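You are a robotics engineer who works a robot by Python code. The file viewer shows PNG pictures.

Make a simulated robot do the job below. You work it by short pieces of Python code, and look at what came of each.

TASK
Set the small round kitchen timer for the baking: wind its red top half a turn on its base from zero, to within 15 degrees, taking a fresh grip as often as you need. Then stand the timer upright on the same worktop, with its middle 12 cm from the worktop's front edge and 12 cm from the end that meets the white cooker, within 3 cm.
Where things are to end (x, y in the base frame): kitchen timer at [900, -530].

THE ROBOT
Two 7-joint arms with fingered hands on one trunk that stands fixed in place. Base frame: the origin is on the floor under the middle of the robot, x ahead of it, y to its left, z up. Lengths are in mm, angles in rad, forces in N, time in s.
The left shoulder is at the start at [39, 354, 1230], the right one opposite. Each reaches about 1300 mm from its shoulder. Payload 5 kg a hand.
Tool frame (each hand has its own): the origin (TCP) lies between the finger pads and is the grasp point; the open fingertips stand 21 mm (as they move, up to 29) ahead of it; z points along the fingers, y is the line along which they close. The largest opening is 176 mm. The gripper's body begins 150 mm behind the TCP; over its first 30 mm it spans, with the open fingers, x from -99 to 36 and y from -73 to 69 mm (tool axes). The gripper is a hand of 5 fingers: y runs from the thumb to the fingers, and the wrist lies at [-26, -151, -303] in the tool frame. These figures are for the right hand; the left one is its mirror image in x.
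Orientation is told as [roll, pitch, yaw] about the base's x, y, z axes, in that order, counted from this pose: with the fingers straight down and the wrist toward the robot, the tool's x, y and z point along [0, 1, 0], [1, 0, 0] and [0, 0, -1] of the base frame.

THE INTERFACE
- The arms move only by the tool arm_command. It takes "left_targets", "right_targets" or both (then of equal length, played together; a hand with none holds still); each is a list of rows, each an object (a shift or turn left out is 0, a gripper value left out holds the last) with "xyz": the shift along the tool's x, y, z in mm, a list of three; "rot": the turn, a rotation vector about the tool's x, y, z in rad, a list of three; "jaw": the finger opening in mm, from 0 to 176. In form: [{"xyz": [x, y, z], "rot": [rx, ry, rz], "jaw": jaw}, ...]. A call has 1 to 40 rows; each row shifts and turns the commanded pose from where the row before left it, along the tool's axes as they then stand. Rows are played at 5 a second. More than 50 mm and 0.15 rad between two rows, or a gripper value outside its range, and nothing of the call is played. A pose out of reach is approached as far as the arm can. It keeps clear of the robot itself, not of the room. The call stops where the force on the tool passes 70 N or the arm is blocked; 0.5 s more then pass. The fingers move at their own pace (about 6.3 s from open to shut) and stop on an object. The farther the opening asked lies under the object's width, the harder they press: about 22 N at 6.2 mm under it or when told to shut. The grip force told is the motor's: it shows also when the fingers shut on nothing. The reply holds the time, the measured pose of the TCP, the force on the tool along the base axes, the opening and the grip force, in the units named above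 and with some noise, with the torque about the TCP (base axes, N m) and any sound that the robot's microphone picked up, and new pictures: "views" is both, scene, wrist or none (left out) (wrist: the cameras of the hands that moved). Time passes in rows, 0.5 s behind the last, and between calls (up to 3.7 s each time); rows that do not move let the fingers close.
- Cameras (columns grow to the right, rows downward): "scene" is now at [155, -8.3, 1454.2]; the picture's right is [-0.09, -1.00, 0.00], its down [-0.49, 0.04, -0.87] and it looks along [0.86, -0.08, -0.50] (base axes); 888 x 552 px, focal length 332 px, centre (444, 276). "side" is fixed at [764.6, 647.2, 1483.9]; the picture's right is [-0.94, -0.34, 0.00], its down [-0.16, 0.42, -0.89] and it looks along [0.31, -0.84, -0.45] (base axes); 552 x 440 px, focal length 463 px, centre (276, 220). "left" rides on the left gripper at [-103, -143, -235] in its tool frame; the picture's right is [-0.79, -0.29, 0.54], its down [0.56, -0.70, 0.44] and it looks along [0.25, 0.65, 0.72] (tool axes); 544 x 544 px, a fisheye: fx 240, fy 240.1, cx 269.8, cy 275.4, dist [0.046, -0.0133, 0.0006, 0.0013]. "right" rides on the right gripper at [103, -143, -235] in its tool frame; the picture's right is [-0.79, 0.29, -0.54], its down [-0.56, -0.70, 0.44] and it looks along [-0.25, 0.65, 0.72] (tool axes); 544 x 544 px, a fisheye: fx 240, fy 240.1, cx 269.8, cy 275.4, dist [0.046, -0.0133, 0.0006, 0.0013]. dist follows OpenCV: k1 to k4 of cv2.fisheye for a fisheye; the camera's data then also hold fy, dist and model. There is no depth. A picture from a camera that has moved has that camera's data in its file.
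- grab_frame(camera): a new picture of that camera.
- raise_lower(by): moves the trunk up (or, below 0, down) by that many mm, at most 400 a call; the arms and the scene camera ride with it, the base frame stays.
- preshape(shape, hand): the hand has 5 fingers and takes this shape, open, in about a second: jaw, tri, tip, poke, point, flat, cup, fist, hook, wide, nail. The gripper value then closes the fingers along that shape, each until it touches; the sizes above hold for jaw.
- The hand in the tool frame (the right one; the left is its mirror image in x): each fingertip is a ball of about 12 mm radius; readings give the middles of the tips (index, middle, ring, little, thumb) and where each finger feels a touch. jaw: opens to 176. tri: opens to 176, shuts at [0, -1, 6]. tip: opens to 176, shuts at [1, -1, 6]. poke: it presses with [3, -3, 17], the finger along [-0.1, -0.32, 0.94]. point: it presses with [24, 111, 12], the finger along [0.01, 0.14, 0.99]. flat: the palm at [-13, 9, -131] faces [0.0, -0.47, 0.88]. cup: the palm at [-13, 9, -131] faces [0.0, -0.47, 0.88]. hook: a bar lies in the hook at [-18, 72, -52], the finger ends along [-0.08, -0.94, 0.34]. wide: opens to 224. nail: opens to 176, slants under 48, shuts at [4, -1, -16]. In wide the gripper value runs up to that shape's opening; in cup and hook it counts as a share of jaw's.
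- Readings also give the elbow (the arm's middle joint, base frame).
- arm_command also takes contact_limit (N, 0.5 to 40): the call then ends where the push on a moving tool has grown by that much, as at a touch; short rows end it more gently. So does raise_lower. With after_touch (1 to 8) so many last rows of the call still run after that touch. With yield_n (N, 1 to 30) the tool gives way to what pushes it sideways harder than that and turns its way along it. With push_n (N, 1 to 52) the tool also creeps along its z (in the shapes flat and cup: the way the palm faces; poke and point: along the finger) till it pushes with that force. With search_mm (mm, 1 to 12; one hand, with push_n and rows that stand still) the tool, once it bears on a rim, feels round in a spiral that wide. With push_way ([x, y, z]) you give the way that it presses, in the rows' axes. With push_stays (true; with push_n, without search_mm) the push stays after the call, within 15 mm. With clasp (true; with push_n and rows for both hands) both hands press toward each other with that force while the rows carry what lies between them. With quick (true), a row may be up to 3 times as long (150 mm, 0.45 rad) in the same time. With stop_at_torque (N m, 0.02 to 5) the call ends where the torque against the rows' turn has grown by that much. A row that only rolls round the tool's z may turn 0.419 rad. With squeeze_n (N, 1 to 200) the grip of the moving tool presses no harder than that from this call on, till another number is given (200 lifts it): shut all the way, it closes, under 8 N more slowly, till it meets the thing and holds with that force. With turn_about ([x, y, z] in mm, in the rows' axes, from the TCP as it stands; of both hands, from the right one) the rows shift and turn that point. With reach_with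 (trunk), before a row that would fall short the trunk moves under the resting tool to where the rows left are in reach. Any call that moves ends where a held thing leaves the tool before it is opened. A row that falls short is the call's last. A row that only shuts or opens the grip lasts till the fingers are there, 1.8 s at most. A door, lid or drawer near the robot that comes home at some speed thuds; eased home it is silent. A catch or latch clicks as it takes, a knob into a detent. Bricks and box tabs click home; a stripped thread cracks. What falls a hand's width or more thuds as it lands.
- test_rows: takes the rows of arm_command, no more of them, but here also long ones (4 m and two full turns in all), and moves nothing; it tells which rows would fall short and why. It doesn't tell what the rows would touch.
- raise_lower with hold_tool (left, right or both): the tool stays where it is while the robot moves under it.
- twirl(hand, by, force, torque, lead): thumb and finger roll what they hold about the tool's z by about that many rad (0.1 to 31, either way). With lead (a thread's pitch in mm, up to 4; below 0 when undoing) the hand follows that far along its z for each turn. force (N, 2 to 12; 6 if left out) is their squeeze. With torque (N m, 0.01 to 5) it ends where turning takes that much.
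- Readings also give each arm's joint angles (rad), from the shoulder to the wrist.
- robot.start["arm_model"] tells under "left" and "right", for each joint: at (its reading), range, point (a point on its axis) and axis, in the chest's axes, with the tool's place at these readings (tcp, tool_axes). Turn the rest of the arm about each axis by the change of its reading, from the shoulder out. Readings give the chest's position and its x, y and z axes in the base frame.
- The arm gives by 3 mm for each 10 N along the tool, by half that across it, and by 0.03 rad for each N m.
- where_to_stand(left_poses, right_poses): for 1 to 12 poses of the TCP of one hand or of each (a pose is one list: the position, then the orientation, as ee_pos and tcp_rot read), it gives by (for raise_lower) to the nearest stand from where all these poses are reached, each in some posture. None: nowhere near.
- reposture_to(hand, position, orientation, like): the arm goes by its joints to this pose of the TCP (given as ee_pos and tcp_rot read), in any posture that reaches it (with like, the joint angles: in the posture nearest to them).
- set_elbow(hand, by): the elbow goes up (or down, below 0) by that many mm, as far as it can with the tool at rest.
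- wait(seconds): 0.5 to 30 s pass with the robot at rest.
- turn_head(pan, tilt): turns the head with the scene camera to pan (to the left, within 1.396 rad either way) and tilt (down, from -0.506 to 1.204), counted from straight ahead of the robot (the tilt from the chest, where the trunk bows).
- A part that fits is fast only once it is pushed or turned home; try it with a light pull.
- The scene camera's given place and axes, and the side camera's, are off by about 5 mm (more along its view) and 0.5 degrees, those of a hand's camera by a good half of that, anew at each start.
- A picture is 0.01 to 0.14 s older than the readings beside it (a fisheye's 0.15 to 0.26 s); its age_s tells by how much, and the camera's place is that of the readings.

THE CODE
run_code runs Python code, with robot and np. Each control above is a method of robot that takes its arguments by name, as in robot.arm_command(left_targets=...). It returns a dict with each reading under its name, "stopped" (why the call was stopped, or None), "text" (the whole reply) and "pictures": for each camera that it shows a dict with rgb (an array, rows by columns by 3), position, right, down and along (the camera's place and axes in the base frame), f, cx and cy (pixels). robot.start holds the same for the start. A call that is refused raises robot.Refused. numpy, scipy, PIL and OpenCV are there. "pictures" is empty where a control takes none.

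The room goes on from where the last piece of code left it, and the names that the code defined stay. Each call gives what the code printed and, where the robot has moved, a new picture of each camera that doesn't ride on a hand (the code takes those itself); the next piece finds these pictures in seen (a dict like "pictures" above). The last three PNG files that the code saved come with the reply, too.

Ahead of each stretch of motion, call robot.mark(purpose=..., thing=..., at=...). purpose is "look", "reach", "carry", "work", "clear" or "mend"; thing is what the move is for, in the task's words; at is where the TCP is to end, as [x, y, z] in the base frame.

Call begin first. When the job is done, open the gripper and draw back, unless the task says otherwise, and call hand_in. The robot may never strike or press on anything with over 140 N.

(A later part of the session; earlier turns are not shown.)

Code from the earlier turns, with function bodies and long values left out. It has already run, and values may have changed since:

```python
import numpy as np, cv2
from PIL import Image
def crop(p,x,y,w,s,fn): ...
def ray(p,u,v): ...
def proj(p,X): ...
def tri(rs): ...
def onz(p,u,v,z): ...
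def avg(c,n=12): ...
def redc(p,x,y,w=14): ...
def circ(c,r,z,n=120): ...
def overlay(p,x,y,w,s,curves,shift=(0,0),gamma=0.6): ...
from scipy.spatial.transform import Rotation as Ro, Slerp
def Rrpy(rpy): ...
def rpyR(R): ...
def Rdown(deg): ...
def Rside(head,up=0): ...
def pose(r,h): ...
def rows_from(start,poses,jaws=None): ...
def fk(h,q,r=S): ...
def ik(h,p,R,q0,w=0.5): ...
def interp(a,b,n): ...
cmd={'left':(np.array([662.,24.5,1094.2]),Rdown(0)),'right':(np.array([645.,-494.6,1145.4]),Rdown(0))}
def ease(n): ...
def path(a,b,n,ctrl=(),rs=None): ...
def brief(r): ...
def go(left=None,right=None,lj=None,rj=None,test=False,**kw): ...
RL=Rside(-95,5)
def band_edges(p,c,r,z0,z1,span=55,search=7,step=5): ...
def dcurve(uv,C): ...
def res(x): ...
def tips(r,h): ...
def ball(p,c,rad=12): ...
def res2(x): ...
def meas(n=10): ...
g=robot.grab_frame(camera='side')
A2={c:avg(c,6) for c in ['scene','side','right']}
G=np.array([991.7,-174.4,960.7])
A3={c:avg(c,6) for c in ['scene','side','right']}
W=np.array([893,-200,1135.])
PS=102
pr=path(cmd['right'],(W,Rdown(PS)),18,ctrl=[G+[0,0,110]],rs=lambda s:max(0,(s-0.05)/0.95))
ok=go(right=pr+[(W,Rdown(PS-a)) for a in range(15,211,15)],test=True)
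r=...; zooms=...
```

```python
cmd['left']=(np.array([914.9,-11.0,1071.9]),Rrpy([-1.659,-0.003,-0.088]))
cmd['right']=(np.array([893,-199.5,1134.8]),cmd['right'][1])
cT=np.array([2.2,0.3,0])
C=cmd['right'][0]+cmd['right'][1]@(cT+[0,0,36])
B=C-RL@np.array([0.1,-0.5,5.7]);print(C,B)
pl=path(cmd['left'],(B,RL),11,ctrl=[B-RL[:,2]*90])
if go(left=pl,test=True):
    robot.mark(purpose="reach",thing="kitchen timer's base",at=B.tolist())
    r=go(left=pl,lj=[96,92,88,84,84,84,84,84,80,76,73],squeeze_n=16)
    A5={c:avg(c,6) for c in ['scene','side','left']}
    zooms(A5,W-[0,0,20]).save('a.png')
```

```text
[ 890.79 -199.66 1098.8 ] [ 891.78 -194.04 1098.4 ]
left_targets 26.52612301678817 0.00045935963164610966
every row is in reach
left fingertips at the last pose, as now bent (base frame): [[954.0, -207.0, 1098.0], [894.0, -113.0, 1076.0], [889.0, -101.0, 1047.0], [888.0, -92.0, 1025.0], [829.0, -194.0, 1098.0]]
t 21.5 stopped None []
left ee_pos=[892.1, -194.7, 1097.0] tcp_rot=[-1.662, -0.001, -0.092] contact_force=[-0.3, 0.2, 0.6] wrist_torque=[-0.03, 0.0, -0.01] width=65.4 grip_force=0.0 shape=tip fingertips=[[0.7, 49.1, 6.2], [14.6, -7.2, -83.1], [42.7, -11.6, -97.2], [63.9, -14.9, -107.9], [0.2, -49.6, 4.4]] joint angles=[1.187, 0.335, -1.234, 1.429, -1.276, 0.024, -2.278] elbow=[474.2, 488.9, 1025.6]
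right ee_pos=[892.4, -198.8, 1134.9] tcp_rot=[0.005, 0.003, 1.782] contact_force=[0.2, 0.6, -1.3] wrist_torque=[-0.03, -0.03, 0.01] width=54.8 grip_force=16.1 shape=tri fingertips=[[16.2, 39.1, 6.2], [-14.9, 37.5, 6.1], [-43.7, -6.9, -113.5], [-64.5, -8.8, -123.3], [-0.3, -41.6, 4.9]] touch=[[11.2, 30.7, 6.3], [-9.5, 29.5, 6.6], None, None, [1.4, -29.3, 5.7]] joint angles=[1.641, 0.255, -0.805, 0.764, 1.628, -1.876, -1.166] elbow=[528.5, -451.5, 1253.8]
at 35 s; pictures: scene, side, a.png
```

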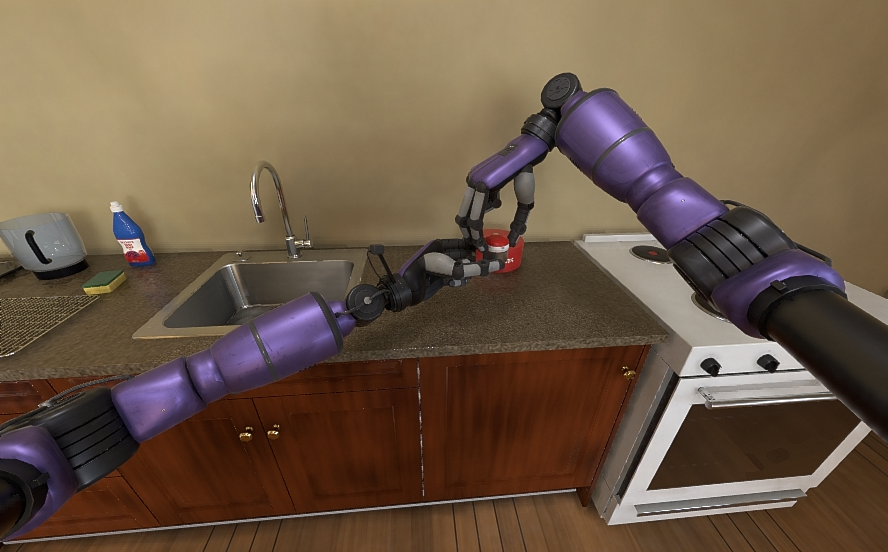

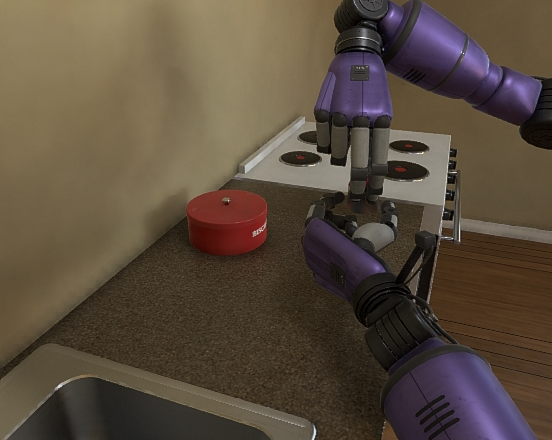

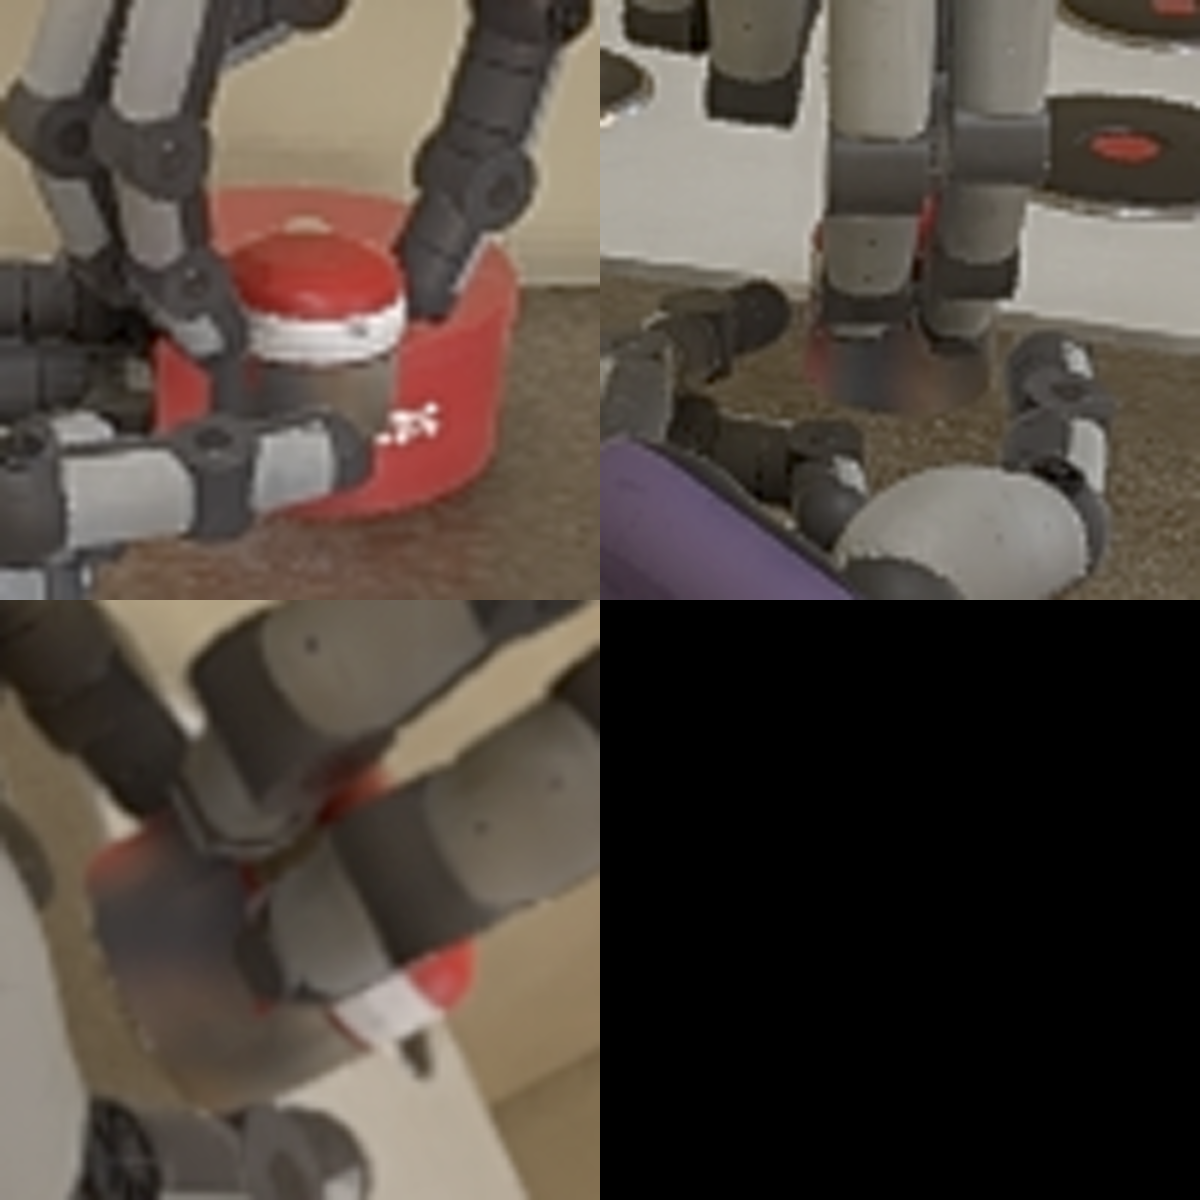

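```python
r=go(left=[(B,RL)]*4,lj=[50]*4,squeeze_n=16)
print(r['text'][-420:])
A6={c:avg(c,2) for c in ['scene','side','left']}
zooms(A6,W-[0,0,20]).save('a.png')
```

```text
t 39.1 stopped None []
left ee_pos=[891.7, -195.4, 1098.5] tcp_rot=[-1.661, -0.001, -0.091] contact_force=[-2.4, -0.4, 1.2] mean force=[-2.0, -0.13, 0.01] wrist_torque=[0.0, -0.07, -0.01] width=57.8 grip_force=15.4 shape=tip fingertips=[[0.5, 40.6, 5.9], [15.2, -3.7, -101.7], [44.3, -9.2, -114.5], [65.5, -10.2, -123.3], [0.4, -40.1, 4.9]] touch=[[0.0, 32.3, 6.1], None, None, None, [-0.5, -29.3, 2.7]] joint angles=[1.194, 0.337, -1.244, 1.433, -1.276, 0.019, -2.272] elbow=[480.9, 489.2, 1031.8]
right ee_pos=[892.8, -198.7, 1135.0] tcp_rot=[0.003, 0.001, 1.782] contact_force=[2.5, 0.4, -2.0] mean force=[1.85, 0.35, -1.35] wrist_torque=[0.02, -0.06, 0.03] width=54.5 grip_force=16.2 shape=tri fingertips=[[14.6, 38.4, 7.1], [-15.1, 37.3, 5.9], [-43.7, -6.9, -113.5], [-64.5, -8.8, -123.3], [-0.6, -42.3, 5.8]] touch=[[10.6, 30.2, 7.0], [-10.9, 28.0, 6.3], None, None, [2.0, -30.4, 5.1]] joint angles=[1.641, 0.255, -0.805, 0.764, 1.628, -1.874, -1.166] elbow=[528.5, -451.5, 1253.8]
7.0], [-10.9, 28.0, 6.3], -, -, [2.0, -30.4, 5.1]]
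right_joint angles: [1.641, 0.255, -0.805, 0.764, 1.628, -1.874, -1.166]
right_elbow: [528.5, -451.5, 1253.8]
left joints allow a turn about the tool's z of: [0.0, -2.094]
trunk travel left (down, up): [-390.0, 411.0]
chest position: [37.1, 0.1, 1230.7]
chest axes: [[0.9959, 0.0, -0.0905], [0.0, 1.0, 0.0001], [0.0905, -0.0001, 0.9959]]
head pan, tilt: [-0.089, 0.506]
at 39 s; pictures: scene, side, a.png
```

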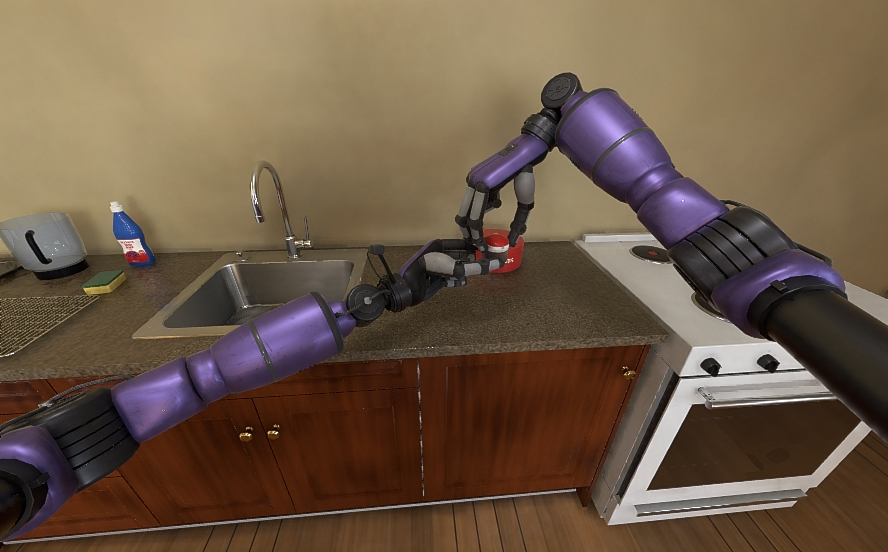

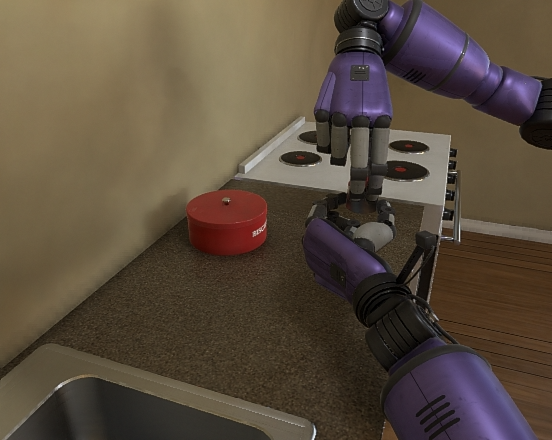

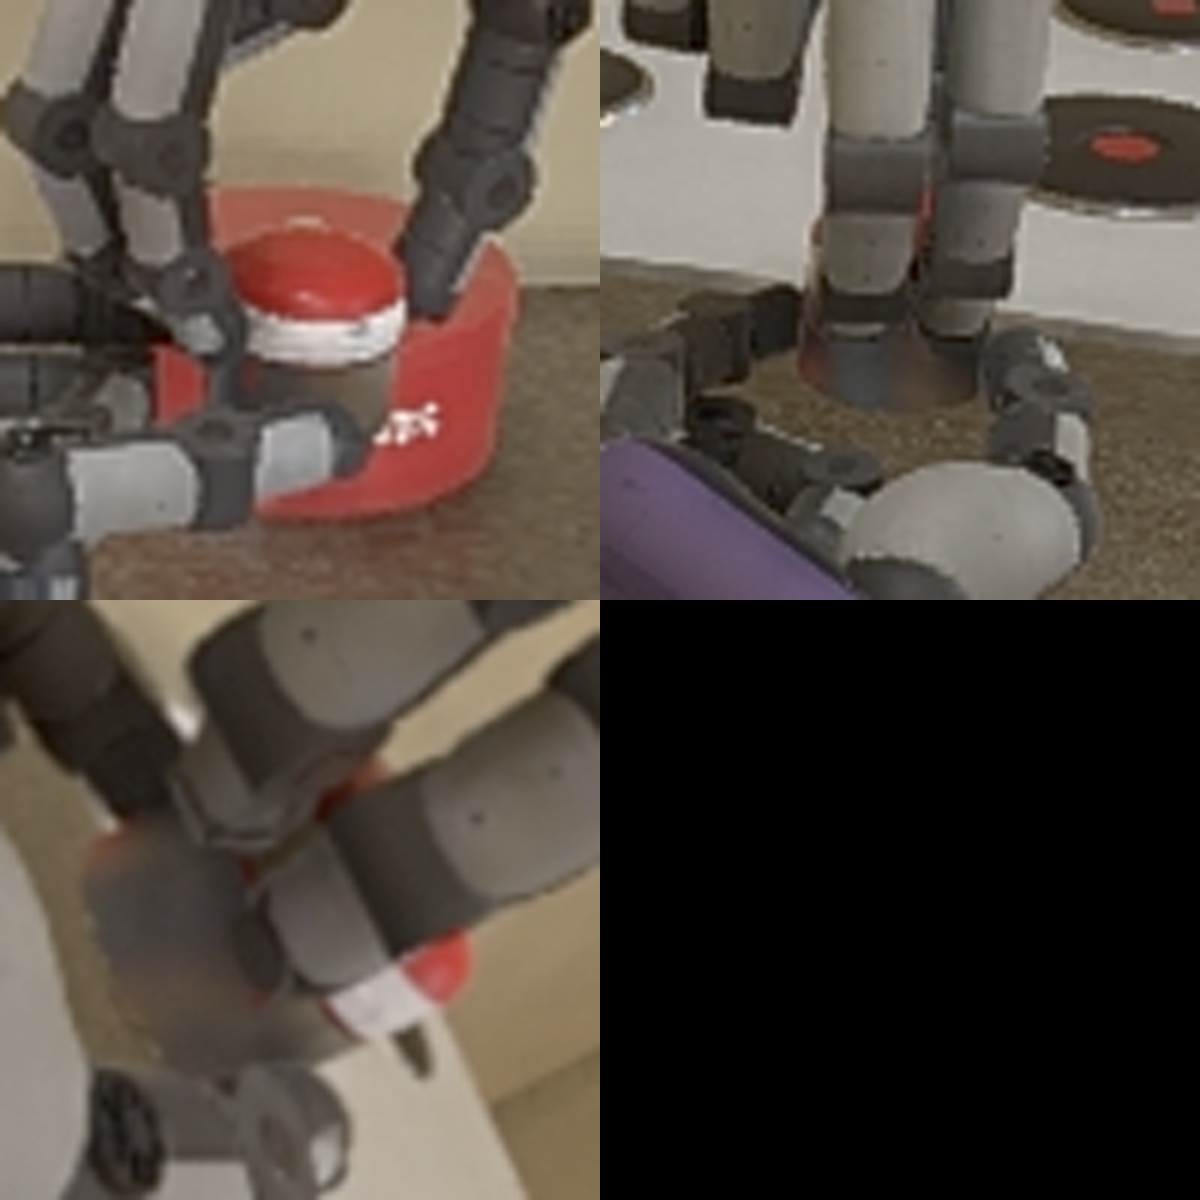

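```python
cT=np.array([1.4,-0.3,0]);AX=cmd['right'][0]+cmd['right'][1]@cT
def wind(a0,a1,n):
    return [(AX-Rdown(a0+(a1-a0)*s)@cT,Rdown(a0+(a1-a0)*s)) for s in ease(n)]
robot.mark(purpose="work",thing="kitchen timer's red top",at=AX.tolist())
r=go(right=wind(PS,PS-40,12),stop_at_torque=0.4)
print(r['text'][:150],'...',r['text'][-420:])
A7={c:avg(c,1) for c in ['scene','side','left','right']}
zooms(A7,W-[0,0,20]).save('a.png')
```

```text
t 42.0 stopped None []
left ee_pos=[891.9, -195.3, 1098.2] tcp_rot=[-1.661, -0.001, -0.093] contact_force=[-2.4, 0.5, 0.4] wrist_torque=[-0.03, -0.05, -0.01] width=57.8 grip_force=15.9 shape=tip fingertips=[[0.5, 40.6, 5.9], [15.4, -3.8, -102.4], [43.9, -8.4, -113.9], [65.5, -8.4, -122.8], [0.4, -40.1, 4.9]] touch=[[0.1, 31.7, 4.8], None, None, None, [0.4, -29.5, 3.2]] joint angles=[1.189, 0.337, -1.236, 1.431, -1.276, 0.024, -2.278] elbow=[475.9, 485.3, 1027.8]
right ee_pos=[892.6, -198.8, 1134.7] tcp_rot=[-0.002, -0.001, 1.08] contact_force=[3.2, -0.6, -1.2] wrist_torque=[0.07, -0.04, 0.05] width=54.5 grip_force=15.4 shape=tri fingertips=[[13.2, 38.3, 6.8], [-15.1, 37.3, 5.9], [-43.7, -6.9, -113.5], [-64.5, -8.8, -123.3], [-1.5, -41.8, 4.8]] touch=[[10.1, 29.3, 6.0], [-11.8, 28.4, 5.7], None, None, [1.2, -30.5, 4.8]] joint angles=[1.501, 0.445, -0.784, 1.278, 1.417, -1.593, -0.356] elbow=[501.6, -546.6, 1186.5]
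time: 42.0
left_ee_pos: [891.9, -195.3, 1098.2]
left_tcp_rot: [-1.661, -0.001, -0.093]
left_contact_force: [-2.4, 0.5, 0.4]
left_wrist_torque: [-0.03, ... , [-11.8, 28.4, 5.7], -, -, [1.2, -30.5, 4.8]]
right_joint angles: [1.501, 0.445, -0.784, 1.278, 1.417, -1.593, -0.356]
right_elbow: [501.6, -546.6, 1186.5]
right joints allow a turn about the tool's z of: [2.967, -0.873]
trunk travel left (down, up): [-390.0, 411.0]
chest position: [37.1, -0.1, 1230.7]
chest axes: [[0.9959, 0.0, -0.0905], [0.0, 1.0, 0.0002], [0.0905, -0.0002, 0.9959]]
head pan, tilt: [-0.089, 0.506]
at 42 s; pictures: scene, side, a.png
```

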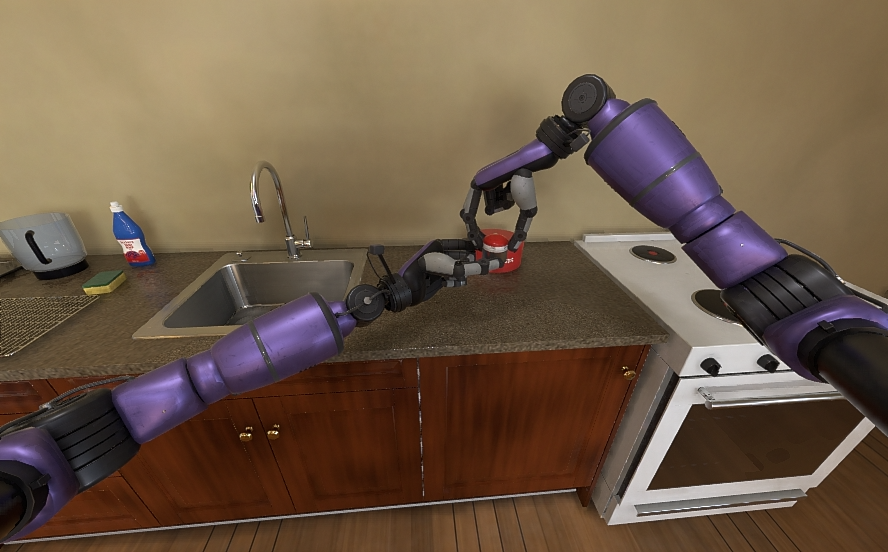

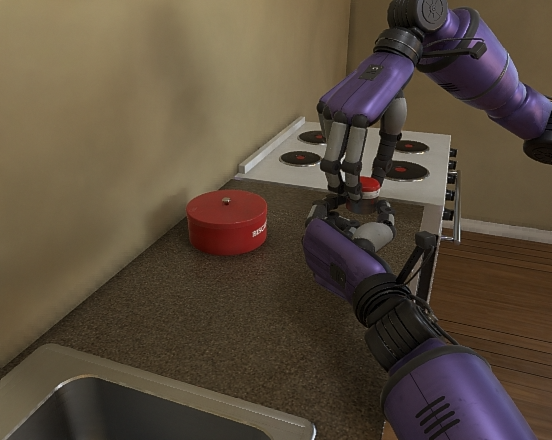

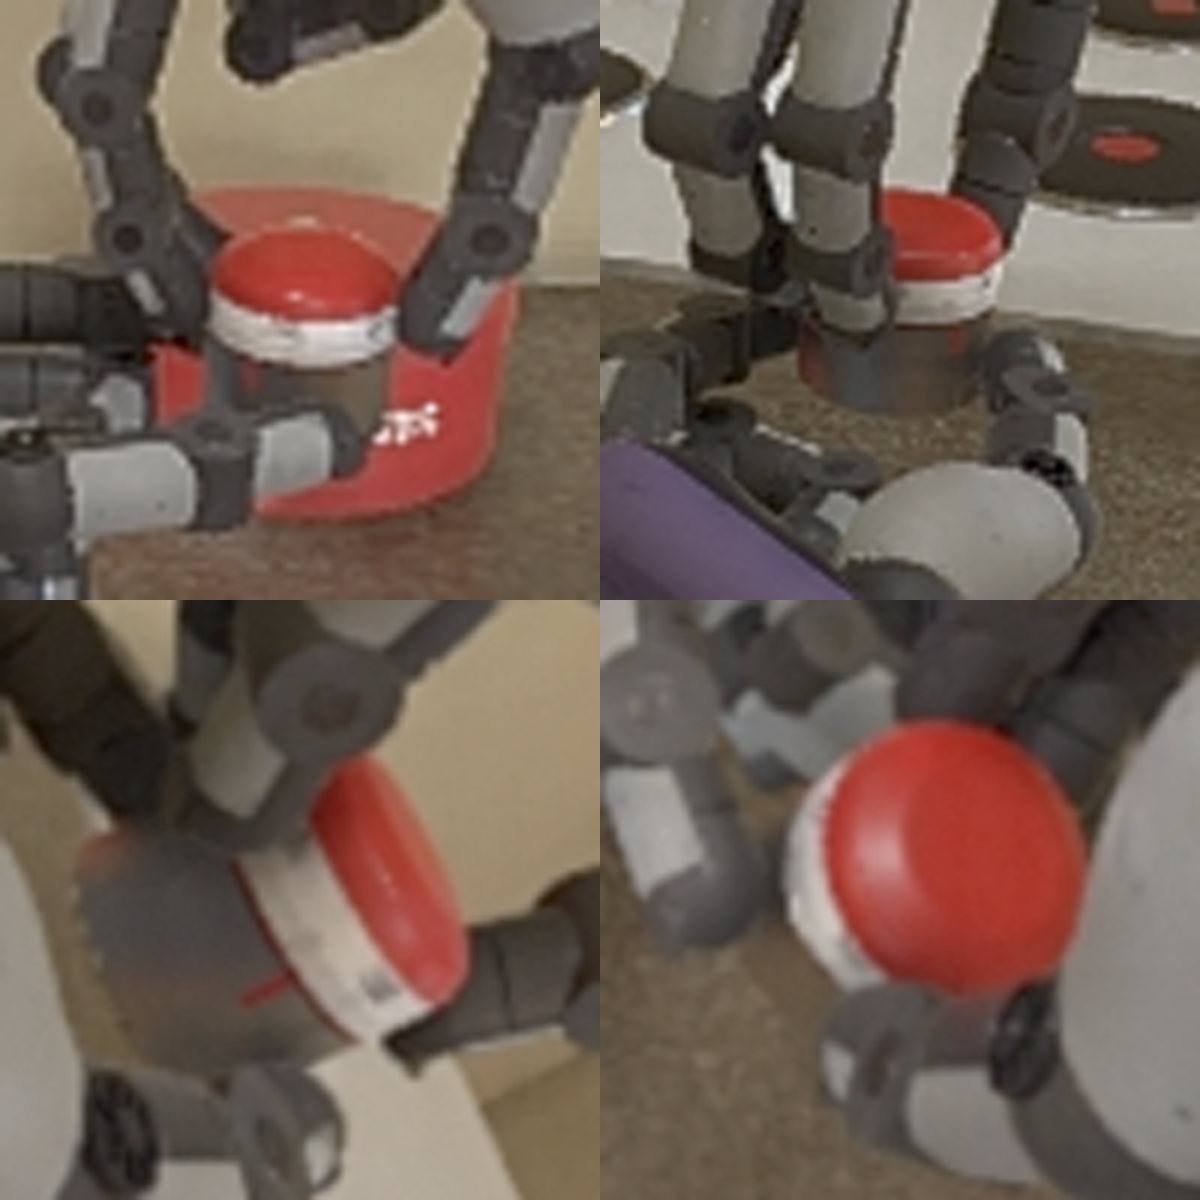

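```python
cT=np.array([0.4,-0.4,0]);AX=cmd['right'][0]+cmd['right'][1]@cT
r=go(right=wind(PS-40,PS-182,28),stop_at_torque=0.5)
print(r['text'][:150],'...',r['text'][-420:])
A8={c:avg(c,1) for c in ['scene','side','left','right']}
zooms(A8,W-[0,0,20]).save('a.png')
```

```text
t 48.0 stopped None []
left ee_pos=[892.4, -195.4, 1097.4] tcp_rot=[-1.661, 0.0, -0.092] contact_force=[-1.4, -1.3, 0.1] wrist_torque=[-0.04, 0.03, -0.09] width=57.8 grip_force=15.7 shape=tip fingertips=[[0.0, 42.1, 6.9], [15.4, -3.8, -102.4], [43.9, -8.4, -113.9], [65.5, -8.4, -122.8], [0.0, -40.2, 5.0]] touch=[[0.2, 32.9, 4.6], None, None, None, [-0.4, -28.5, 2.1]] joint angles=[1.196, 0.337, -1.244, 1.431, -1.276, 0.019, -2.269] elbow=[478.1, 486.1, 1030.1]
right ee_pos=[891.9, -199.3, 1134.8] tcp_rot=[0.001, -0.005, -1.388] contact_force=[1.4, 1.1, -1.3] wrist_torque=[0.05, -0.03, -0.01] width=54.5 grip_force=15.5 shape=tri fingertips=[[13.2, 38.3, 6.8], [-15.1, 37.3, 5.9], [-43.7, -6.9, -113.5], [-64.5, -8.8, -123.3], [-1.5, -41.8, 4.8]] touch=[[10.3, 29.5, 7.9], [-10.8, 27.8, 5.4], None, None, [0.8, -31.6, 5.2]] joint angles=[2.039, 0.148, -1.792, 1.075, 1.442, -2.012, 2.149] elbow=[505.1, -393.8, 1409.4]
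time: 48.0
left_ee_pos: [892.4, -195.4, 1097.4]
left_tcp_rot: [-1.661, 0.0, -0.092]
left_contact_force: [-1.4, -1.3, 0.1]
left_wrist_torque: [-0.04, 0 ...  29.5, 7.9], [-10.8, 27.8, 5.4], -, -, [0.8, -31.6, 5.2]]
right_joint angles: [2.039, 0.148, -1.792, 1.075, 1.442, -2.012, 2.149]
right_elbow: [505.1, -393.8, 1409.4]
right joints allow a turn about the tool's z of: [0.349, -3.316]
trunk travel left (down, up): [-390.0, 411.0]
chest position: [37.3, 0.2, 1229.9]
chest axes: [[0.9958, 0.0, -0.091], [0.0, 1.0, 0.0], [0.091, 0.0, 0.9958]]
head pan, tilt: [-0.089, 0.506]
at 48 s; pictures: scene, side, a.png
```

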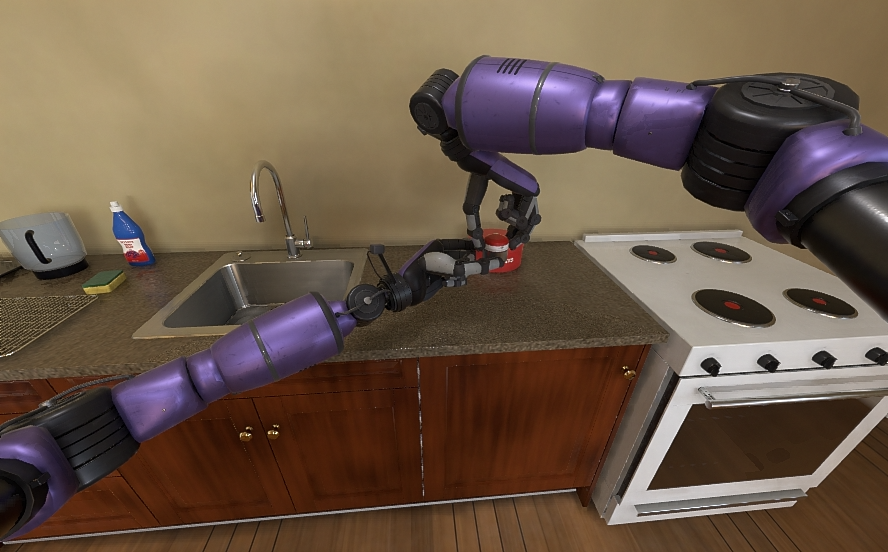

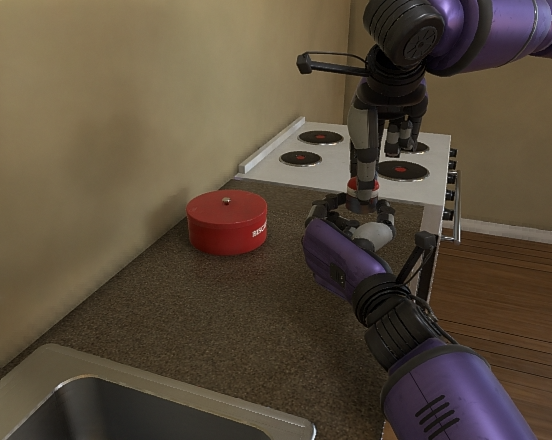

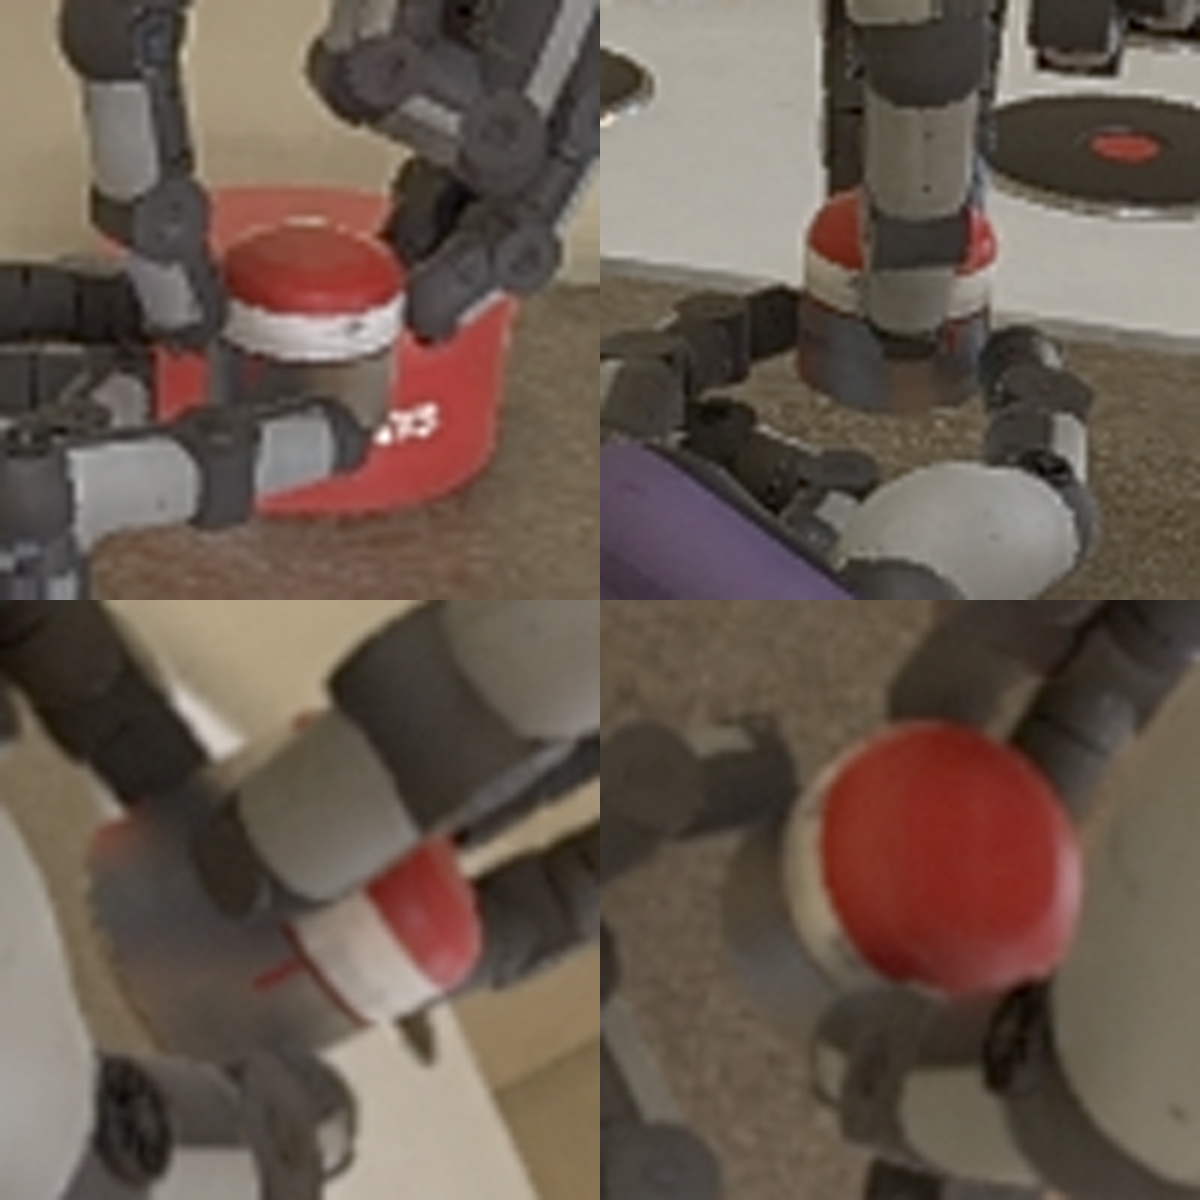

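```python
Lend=B-RL[:,2]*150+[-20,0,15]
pl=[cmd['left']]*2+path(cmd['left'],(Lend,RL),9,ctrl=[B-RL[:,2]*80])
PE=-35
Tg=np.array([900,-530,970.])
pr=path(cmd['right'],(Tg,Rdown(PE)),20,ctrl=[(900,-520,1120)])
if go(left=pl,test=True) and go(right=pr+[(Tg-[0,0,15],Rdown(PE))],test=True):
    robot.mark(purpose="clear",thing="kitchen timer's base",at=Lend.tolist())
    r=go(left=pl,lj=90)
    if not r['stopped'] and r['right_grip_force']>10 and r['right_width']>50:
        robot.mark(purpose="carry",thing="kitchen timer",at=[900,-530,960])
        r=go(right=pr)
    A9={c:avg(c,1) for c in ['scene','side','left','right']}
    zooms(A9,np.array(r['right_ee_pos'])-[0,0,20],ws=dict(scene=30,side=30,left=30,right=50)).save('a.png')
```

```text
left_targets 25.879902819525082 1.667395649353236e-16
every row is in reach
left fingertips at the last pose, as now bent (base frame): [[927.0, -57.0, 1100.0], [890.0, 55.0, 1076.0], [887.0, 64.0, 1046.0], [887.0, 71.0, 1025.0], [845.0, -48.0, 1100.0]]
right_targets 33.41555581476741 0.061431670767330096
every row is in reach
right fingertips at the last pose, as now bent (base frame): [[939.0, -540.0, 949.0], [921.0, -564.0, 950.0], [869.0, -562.0, 1070.0], [855.0, -578.0, 1079.0], [865.0, -507.0, 951.0]]
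t 51.7 stopped None []
left ee_pos=[886.2, -45.1, 1101.0] tcp_rot=[-1.655, 0.001, -0.085] contact_force=[-0.2, 0.4, -0.3] wrist_torque=[0.04, -0.01, 0.02] width=89.7 grip_force=0.0 shape=tip fingertips=[[-0.5, 57.6, 7.1], [14.8, -6.3, -81.5], [43.0, -12.6, -97.3], [62.3, -15.5, -108.1], [0.0, -59.1, 5.2]] joint angles=[0.997, 0.51, -0.937, 1.567, -1.225, 0.255, -2.421] elbow=[409.3, 572.1, 974.6]
right ee_pos=[892.0, -199.9, 1134.3] tcp_rot=[-0.004, -0.007, -1.397] contact_force=[0.0, -0.8, -2.1] wrist_torque=[0.03, 0.03, 0.02] width=54.0 grip_force=15.0 shape=tri fingertips=[[14.9, 39.0, 6.9], [-15.1, 37.3, 5.9], [-43.7, -6.9, -113.5], [-64.5, -8.8, -123.3], [-0.7, -42.1, 4.7]] touch=[[11.4, 28.9, 6.5], [-10.0, 28.6, 6.4], None, None, [1.8, -29.7, 5.0]] joint angles=[2.037, 0.143, -1.792, 1.066, 1.442, -2.018, 2.152] elbow=[503.0, -391.0, 1412.1]
t 55.9 stopped None []
left ee_pos=[886.5, -45.2, 1101.1] tcp_rot=[-1.655, 0.001, -0.085] contact_force=[-0.8, -0.5, -0.1] wrist_torque=[0.02, -0.03, 0.03] width=89.7 grip_force=0.0 shape=tip fingertips=[[-0.5, 57.6, 7.1], [14.8, -6.3, -81.5], [43.0, -12.6, -97.3], [62.3, -15.5, -108.1], [0.0, -59.1, 5.2]] joint angles=[1.0, 0.511, -0.944, 1.566, -1.208, 0.253, -2.435] elbow=[411.1, 571.6, 977.5]
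right ee_pos=[897.9, -529.2, 970.1] tcp_rot=[-0.007, -0.001, -0.606] contact_force=[0.2, -0.1, -2.1] wrist_torque=[-0.02, 0.03, 0.03] width=54.0 grip_force=14.5 shape=tri fingertips=[[14.9, 39.0, 6.9], [-15.1, 37.3, 5.9], [-43.7, -6.9, -113.5], [-64.5, -8.8, -123.3], [-0.7, -42.1, 4.7]] touch=[[11.0, 28.4, 7.0], [-10.4, 27.8, 6.0], None, None, [0.5, -31.8, 4.8]] joint angles=[2.04, 0.885, -2.025, 1.63, 1.148, -1.269, 1.433] elbow=[363.3, -718.7, 1347.5]
at 56 s; pictures: scene, side, a.png
```

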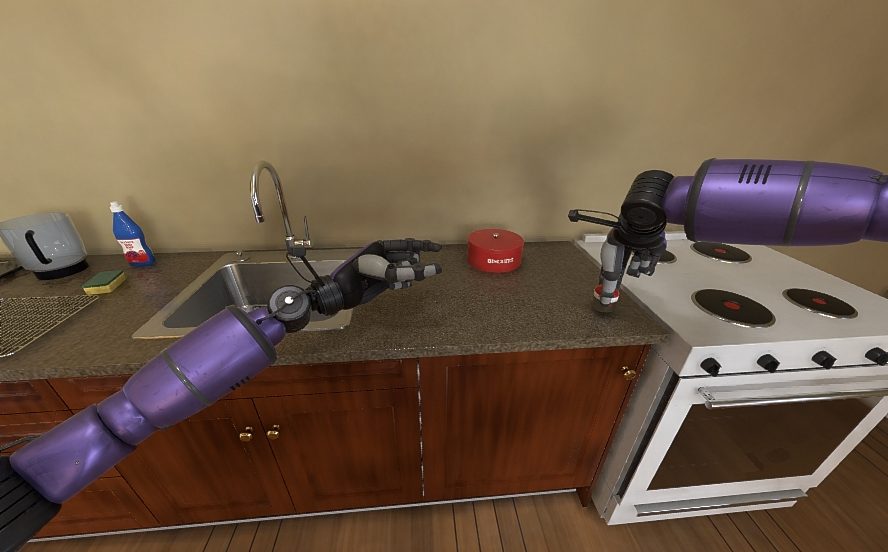

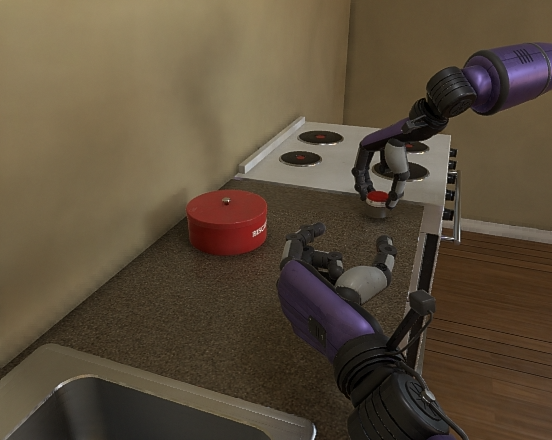

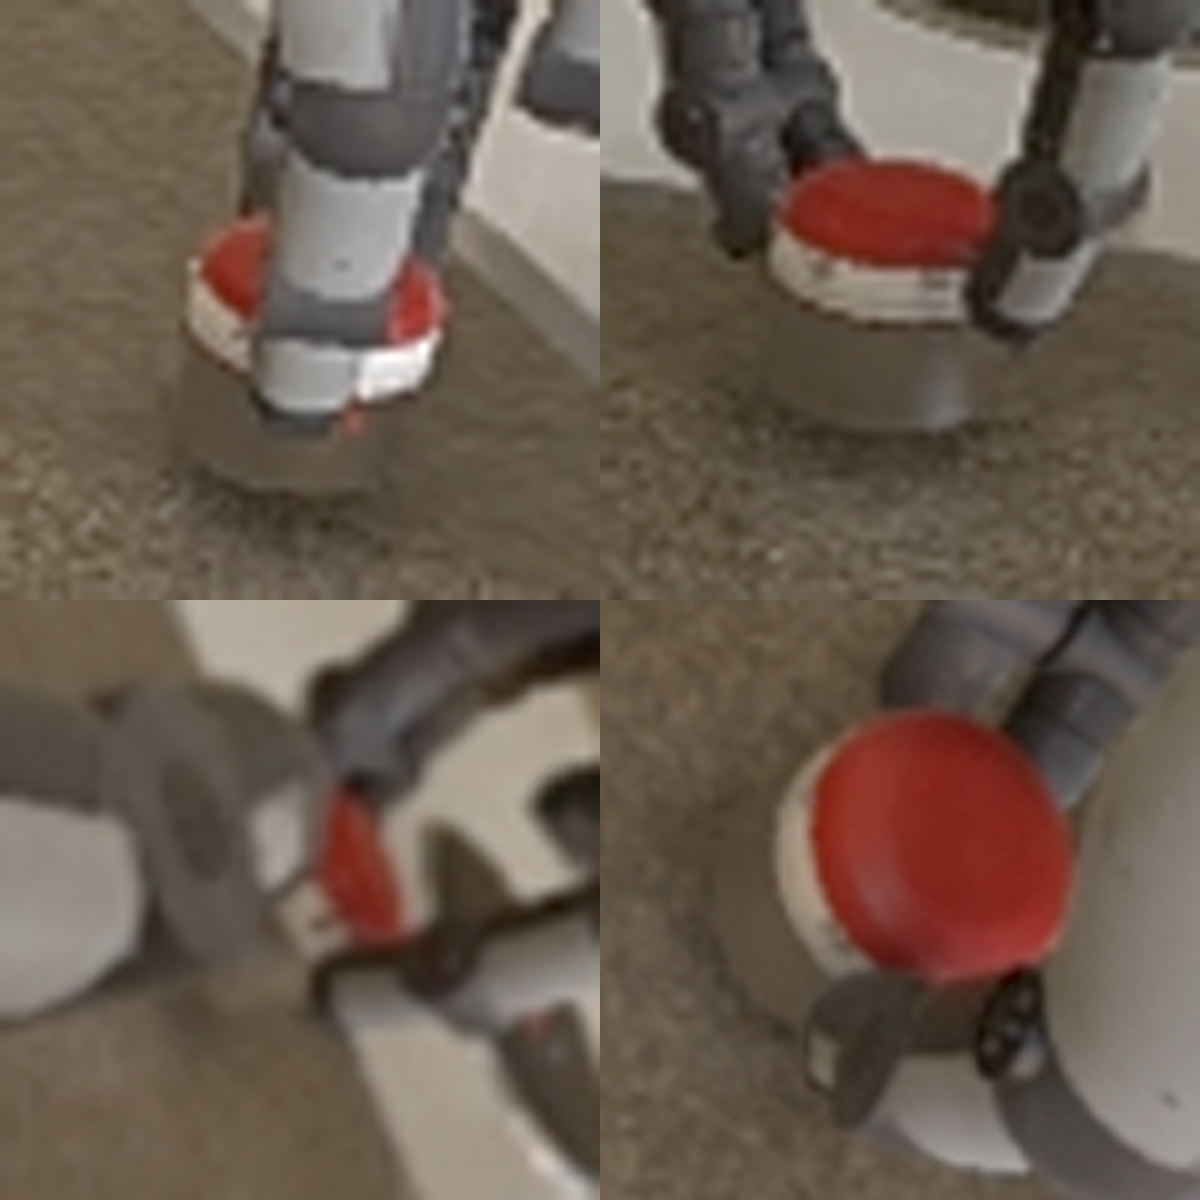

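```python
cmd['right']=(np.array([898.3,-529.4,970.1]),cmd['right'][1])
pr=[(np.array([899,-531,z]),Rdown(PE)) for z in (966,963,961.5,960.5,959.5,958.7,958)]
r=go(right=pr,contact_limit=3)
print(r['text'][:200])
```

```text
t 57.9 stopped stopped in row 7 (right hand): the force on the tool changed by as much as was asked; the commanded pose now lies on the row's line, as far along as the tool got []
left ee_pos=[887.4, -46.1, 1101.3] tcp_rot=[-1.655, 0.001, -0.085] contact_force=[-0.6, -0.1, -0.2] wrist_torque=[-0.01, -0.03, -0.02] width=89.7 grip_force=0.0 shape=tip fingertips=[[-0.5, 57.6, 7.1], [14.8, -6.3, -81.5], [43.0, -12.6, -97.3], [62.3, -15.5, -108.1], [0.0, -59.1, 5.2]] joint angles=[0.998, 0.511, -0.944, 1.567, -1.21, 0.251, -2.435] elbow=[411.1, 574.2, 974.5]
right ee_pos=[899.9, -532.9, 960.1] tcp_rot=[-0.006, -0.002, -0.608] contact_force=[0.0, 0.3, 0.0] wrist_torque=[0.05, 0.06, 0.0] width=54.3 grip_force=15.2 shape=tri fingertips=[[14.9, 39.0, 6.9], [-15.1, 37.3, 5.9], [-43.7, -6.9, -113.5], [-64.5, -8.8, -123.3], [-0.7, -42.1, 4.7]] touch=[[10.9, 28.6, 6.1], [-9.4, 28.3, 6.8], None, None, [1.0, -30.6, 4.9]] joint angles=[2.025, 0.885, -2.023, 1.625, 1.138, -1.26, 1.438] elbow=[361.1, -719.1, 1342.1]
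time: 57.9
left_ee_pos: [887.4, -46.1, 1101.3]
left_tcp_rot: [-1.655, 0.001, -0.085]
left_contact_force: [-0.6, -0.1, -0.2]
left_wrist_torque: [-0.01, -0.03, -0.02]
left_width: 89.7
left_grip_force: 0
at 58 s; pictures: scene, side
```

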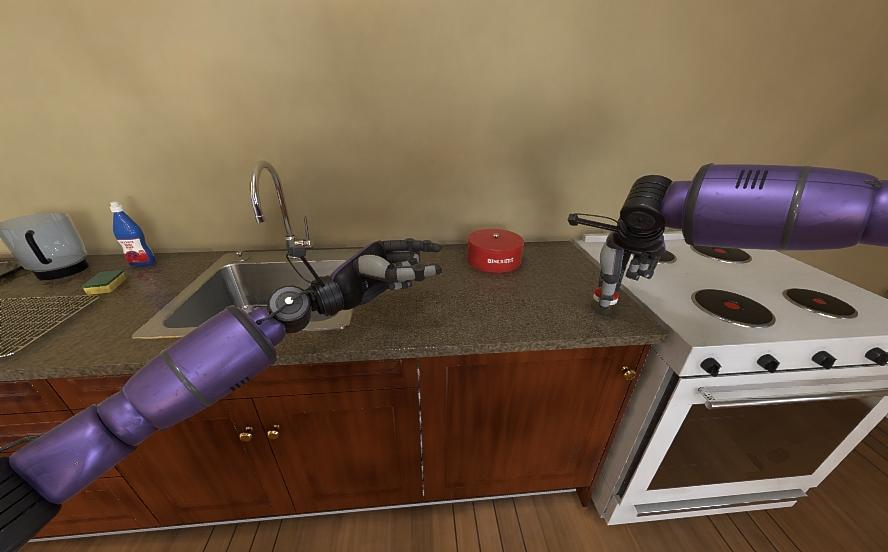

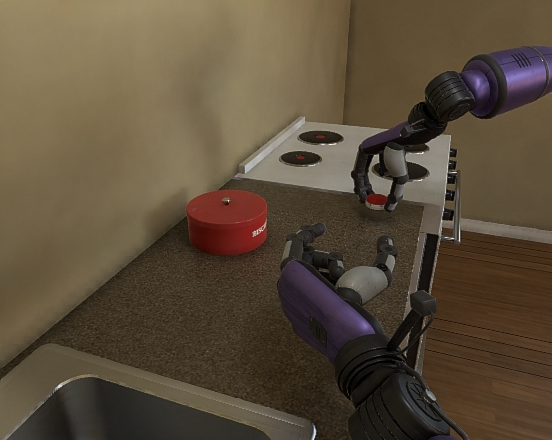

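```python
p0,Rr0=cmd['right'];Rend=p0+[-70,-20,150]
pr=[cmd['right']]*3+path(cmd['right'],(Rend,Rr0),10,ctrl=[p0+[0,0,100]])
if go(right=pr,test=True):
    robot.mark(purpose="clear",thing="kitchen timer",at=Rend.tolist())
    r=go(right=pr,rj=95)
F={c:avg(c,2) for c in ['scene','side','left','right']}
zooms(F,np.array([900,-531,942.]),ws=dict(scene=25,side=25,left=25,right=30)).save('a.png')
im=F['right']['rgb'].copy()
edges=[np.linspace([780,-650,911],[780,-200,911],25),np.linspace([780,-650,911],[1200,-650,911],25),circ((900,-530),31,959.5,16)]
im=cv2.resize(im,None,fx=2,fy=2,interpolation=cv2.INTER_CUBIC)
for e in edges:
    for q in proj(F['right'],e)+[-0.4,-1.5]: cv2.circle(im,(int(2*q[0]+1),int(2*q[1]+1)),1,(0,255,0),-1)
Image.fromarray(im).save('b.png')
```

```text
right_targets 26.15991109916076 2.1853044364186307e-17
every row is in reach
right fingertips at the last pose, as now bent (base frame): [[870.0, -561.0, 1103.0], [852.0, -585.0, 1104.0], [799.0, -584.0, 1224.0], [785.0, -600.0, 1233.0], [795.0, -528.0, 1105.0]]
t 62.0 stopped None []
left ee_pos=[887.5, -45.6, 1101.4] tcp_rot=[-1.655, 0.0, -0.085] contact_force=[0.2, -0.6, -0.5] wrist_torque=[0.0, -0.03, -0.02] width=89.7 grip_force=0.1 shape=tip fingertips=[[-0.5, 57.6, 7.1], [14.8, -6.3, -81.5], [43.0, -12.6, -97.3], [62.3, -15.5, -108.1], [0.0, -59.1, 5.2]] joint angles=[0.998, 0.511, -0.944, 1.567, -1.208, 0.251, -2.435] elbow=[411.1, 574.2, 974.5]
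right ee_pos=[830.3, -551.3, 1110.4] tcp_rot=[-0.004, -0.003, -0.608] contact_force=[0.1, -0.4, -0.2] wrist_torque=[0.0, 0.02, -0.02] width=94.7 grip_force=0.1 shape=tri fingertips=[[15.0, 59.1, 6.9], [-15.0, 58.3, 6.6], [-42.6, -12.3, -96.9], [-63.3, -13.9, -108.6], [0.0, -62.6, 4.8]] joint angles=[2.227, 0.997, -1.951, 1.749, 1.251, -1.457, 1.328] elbow=[297.5, -754.7, 1382.4]
at 62 s; pictures: scene, side, a.png, b.png
```

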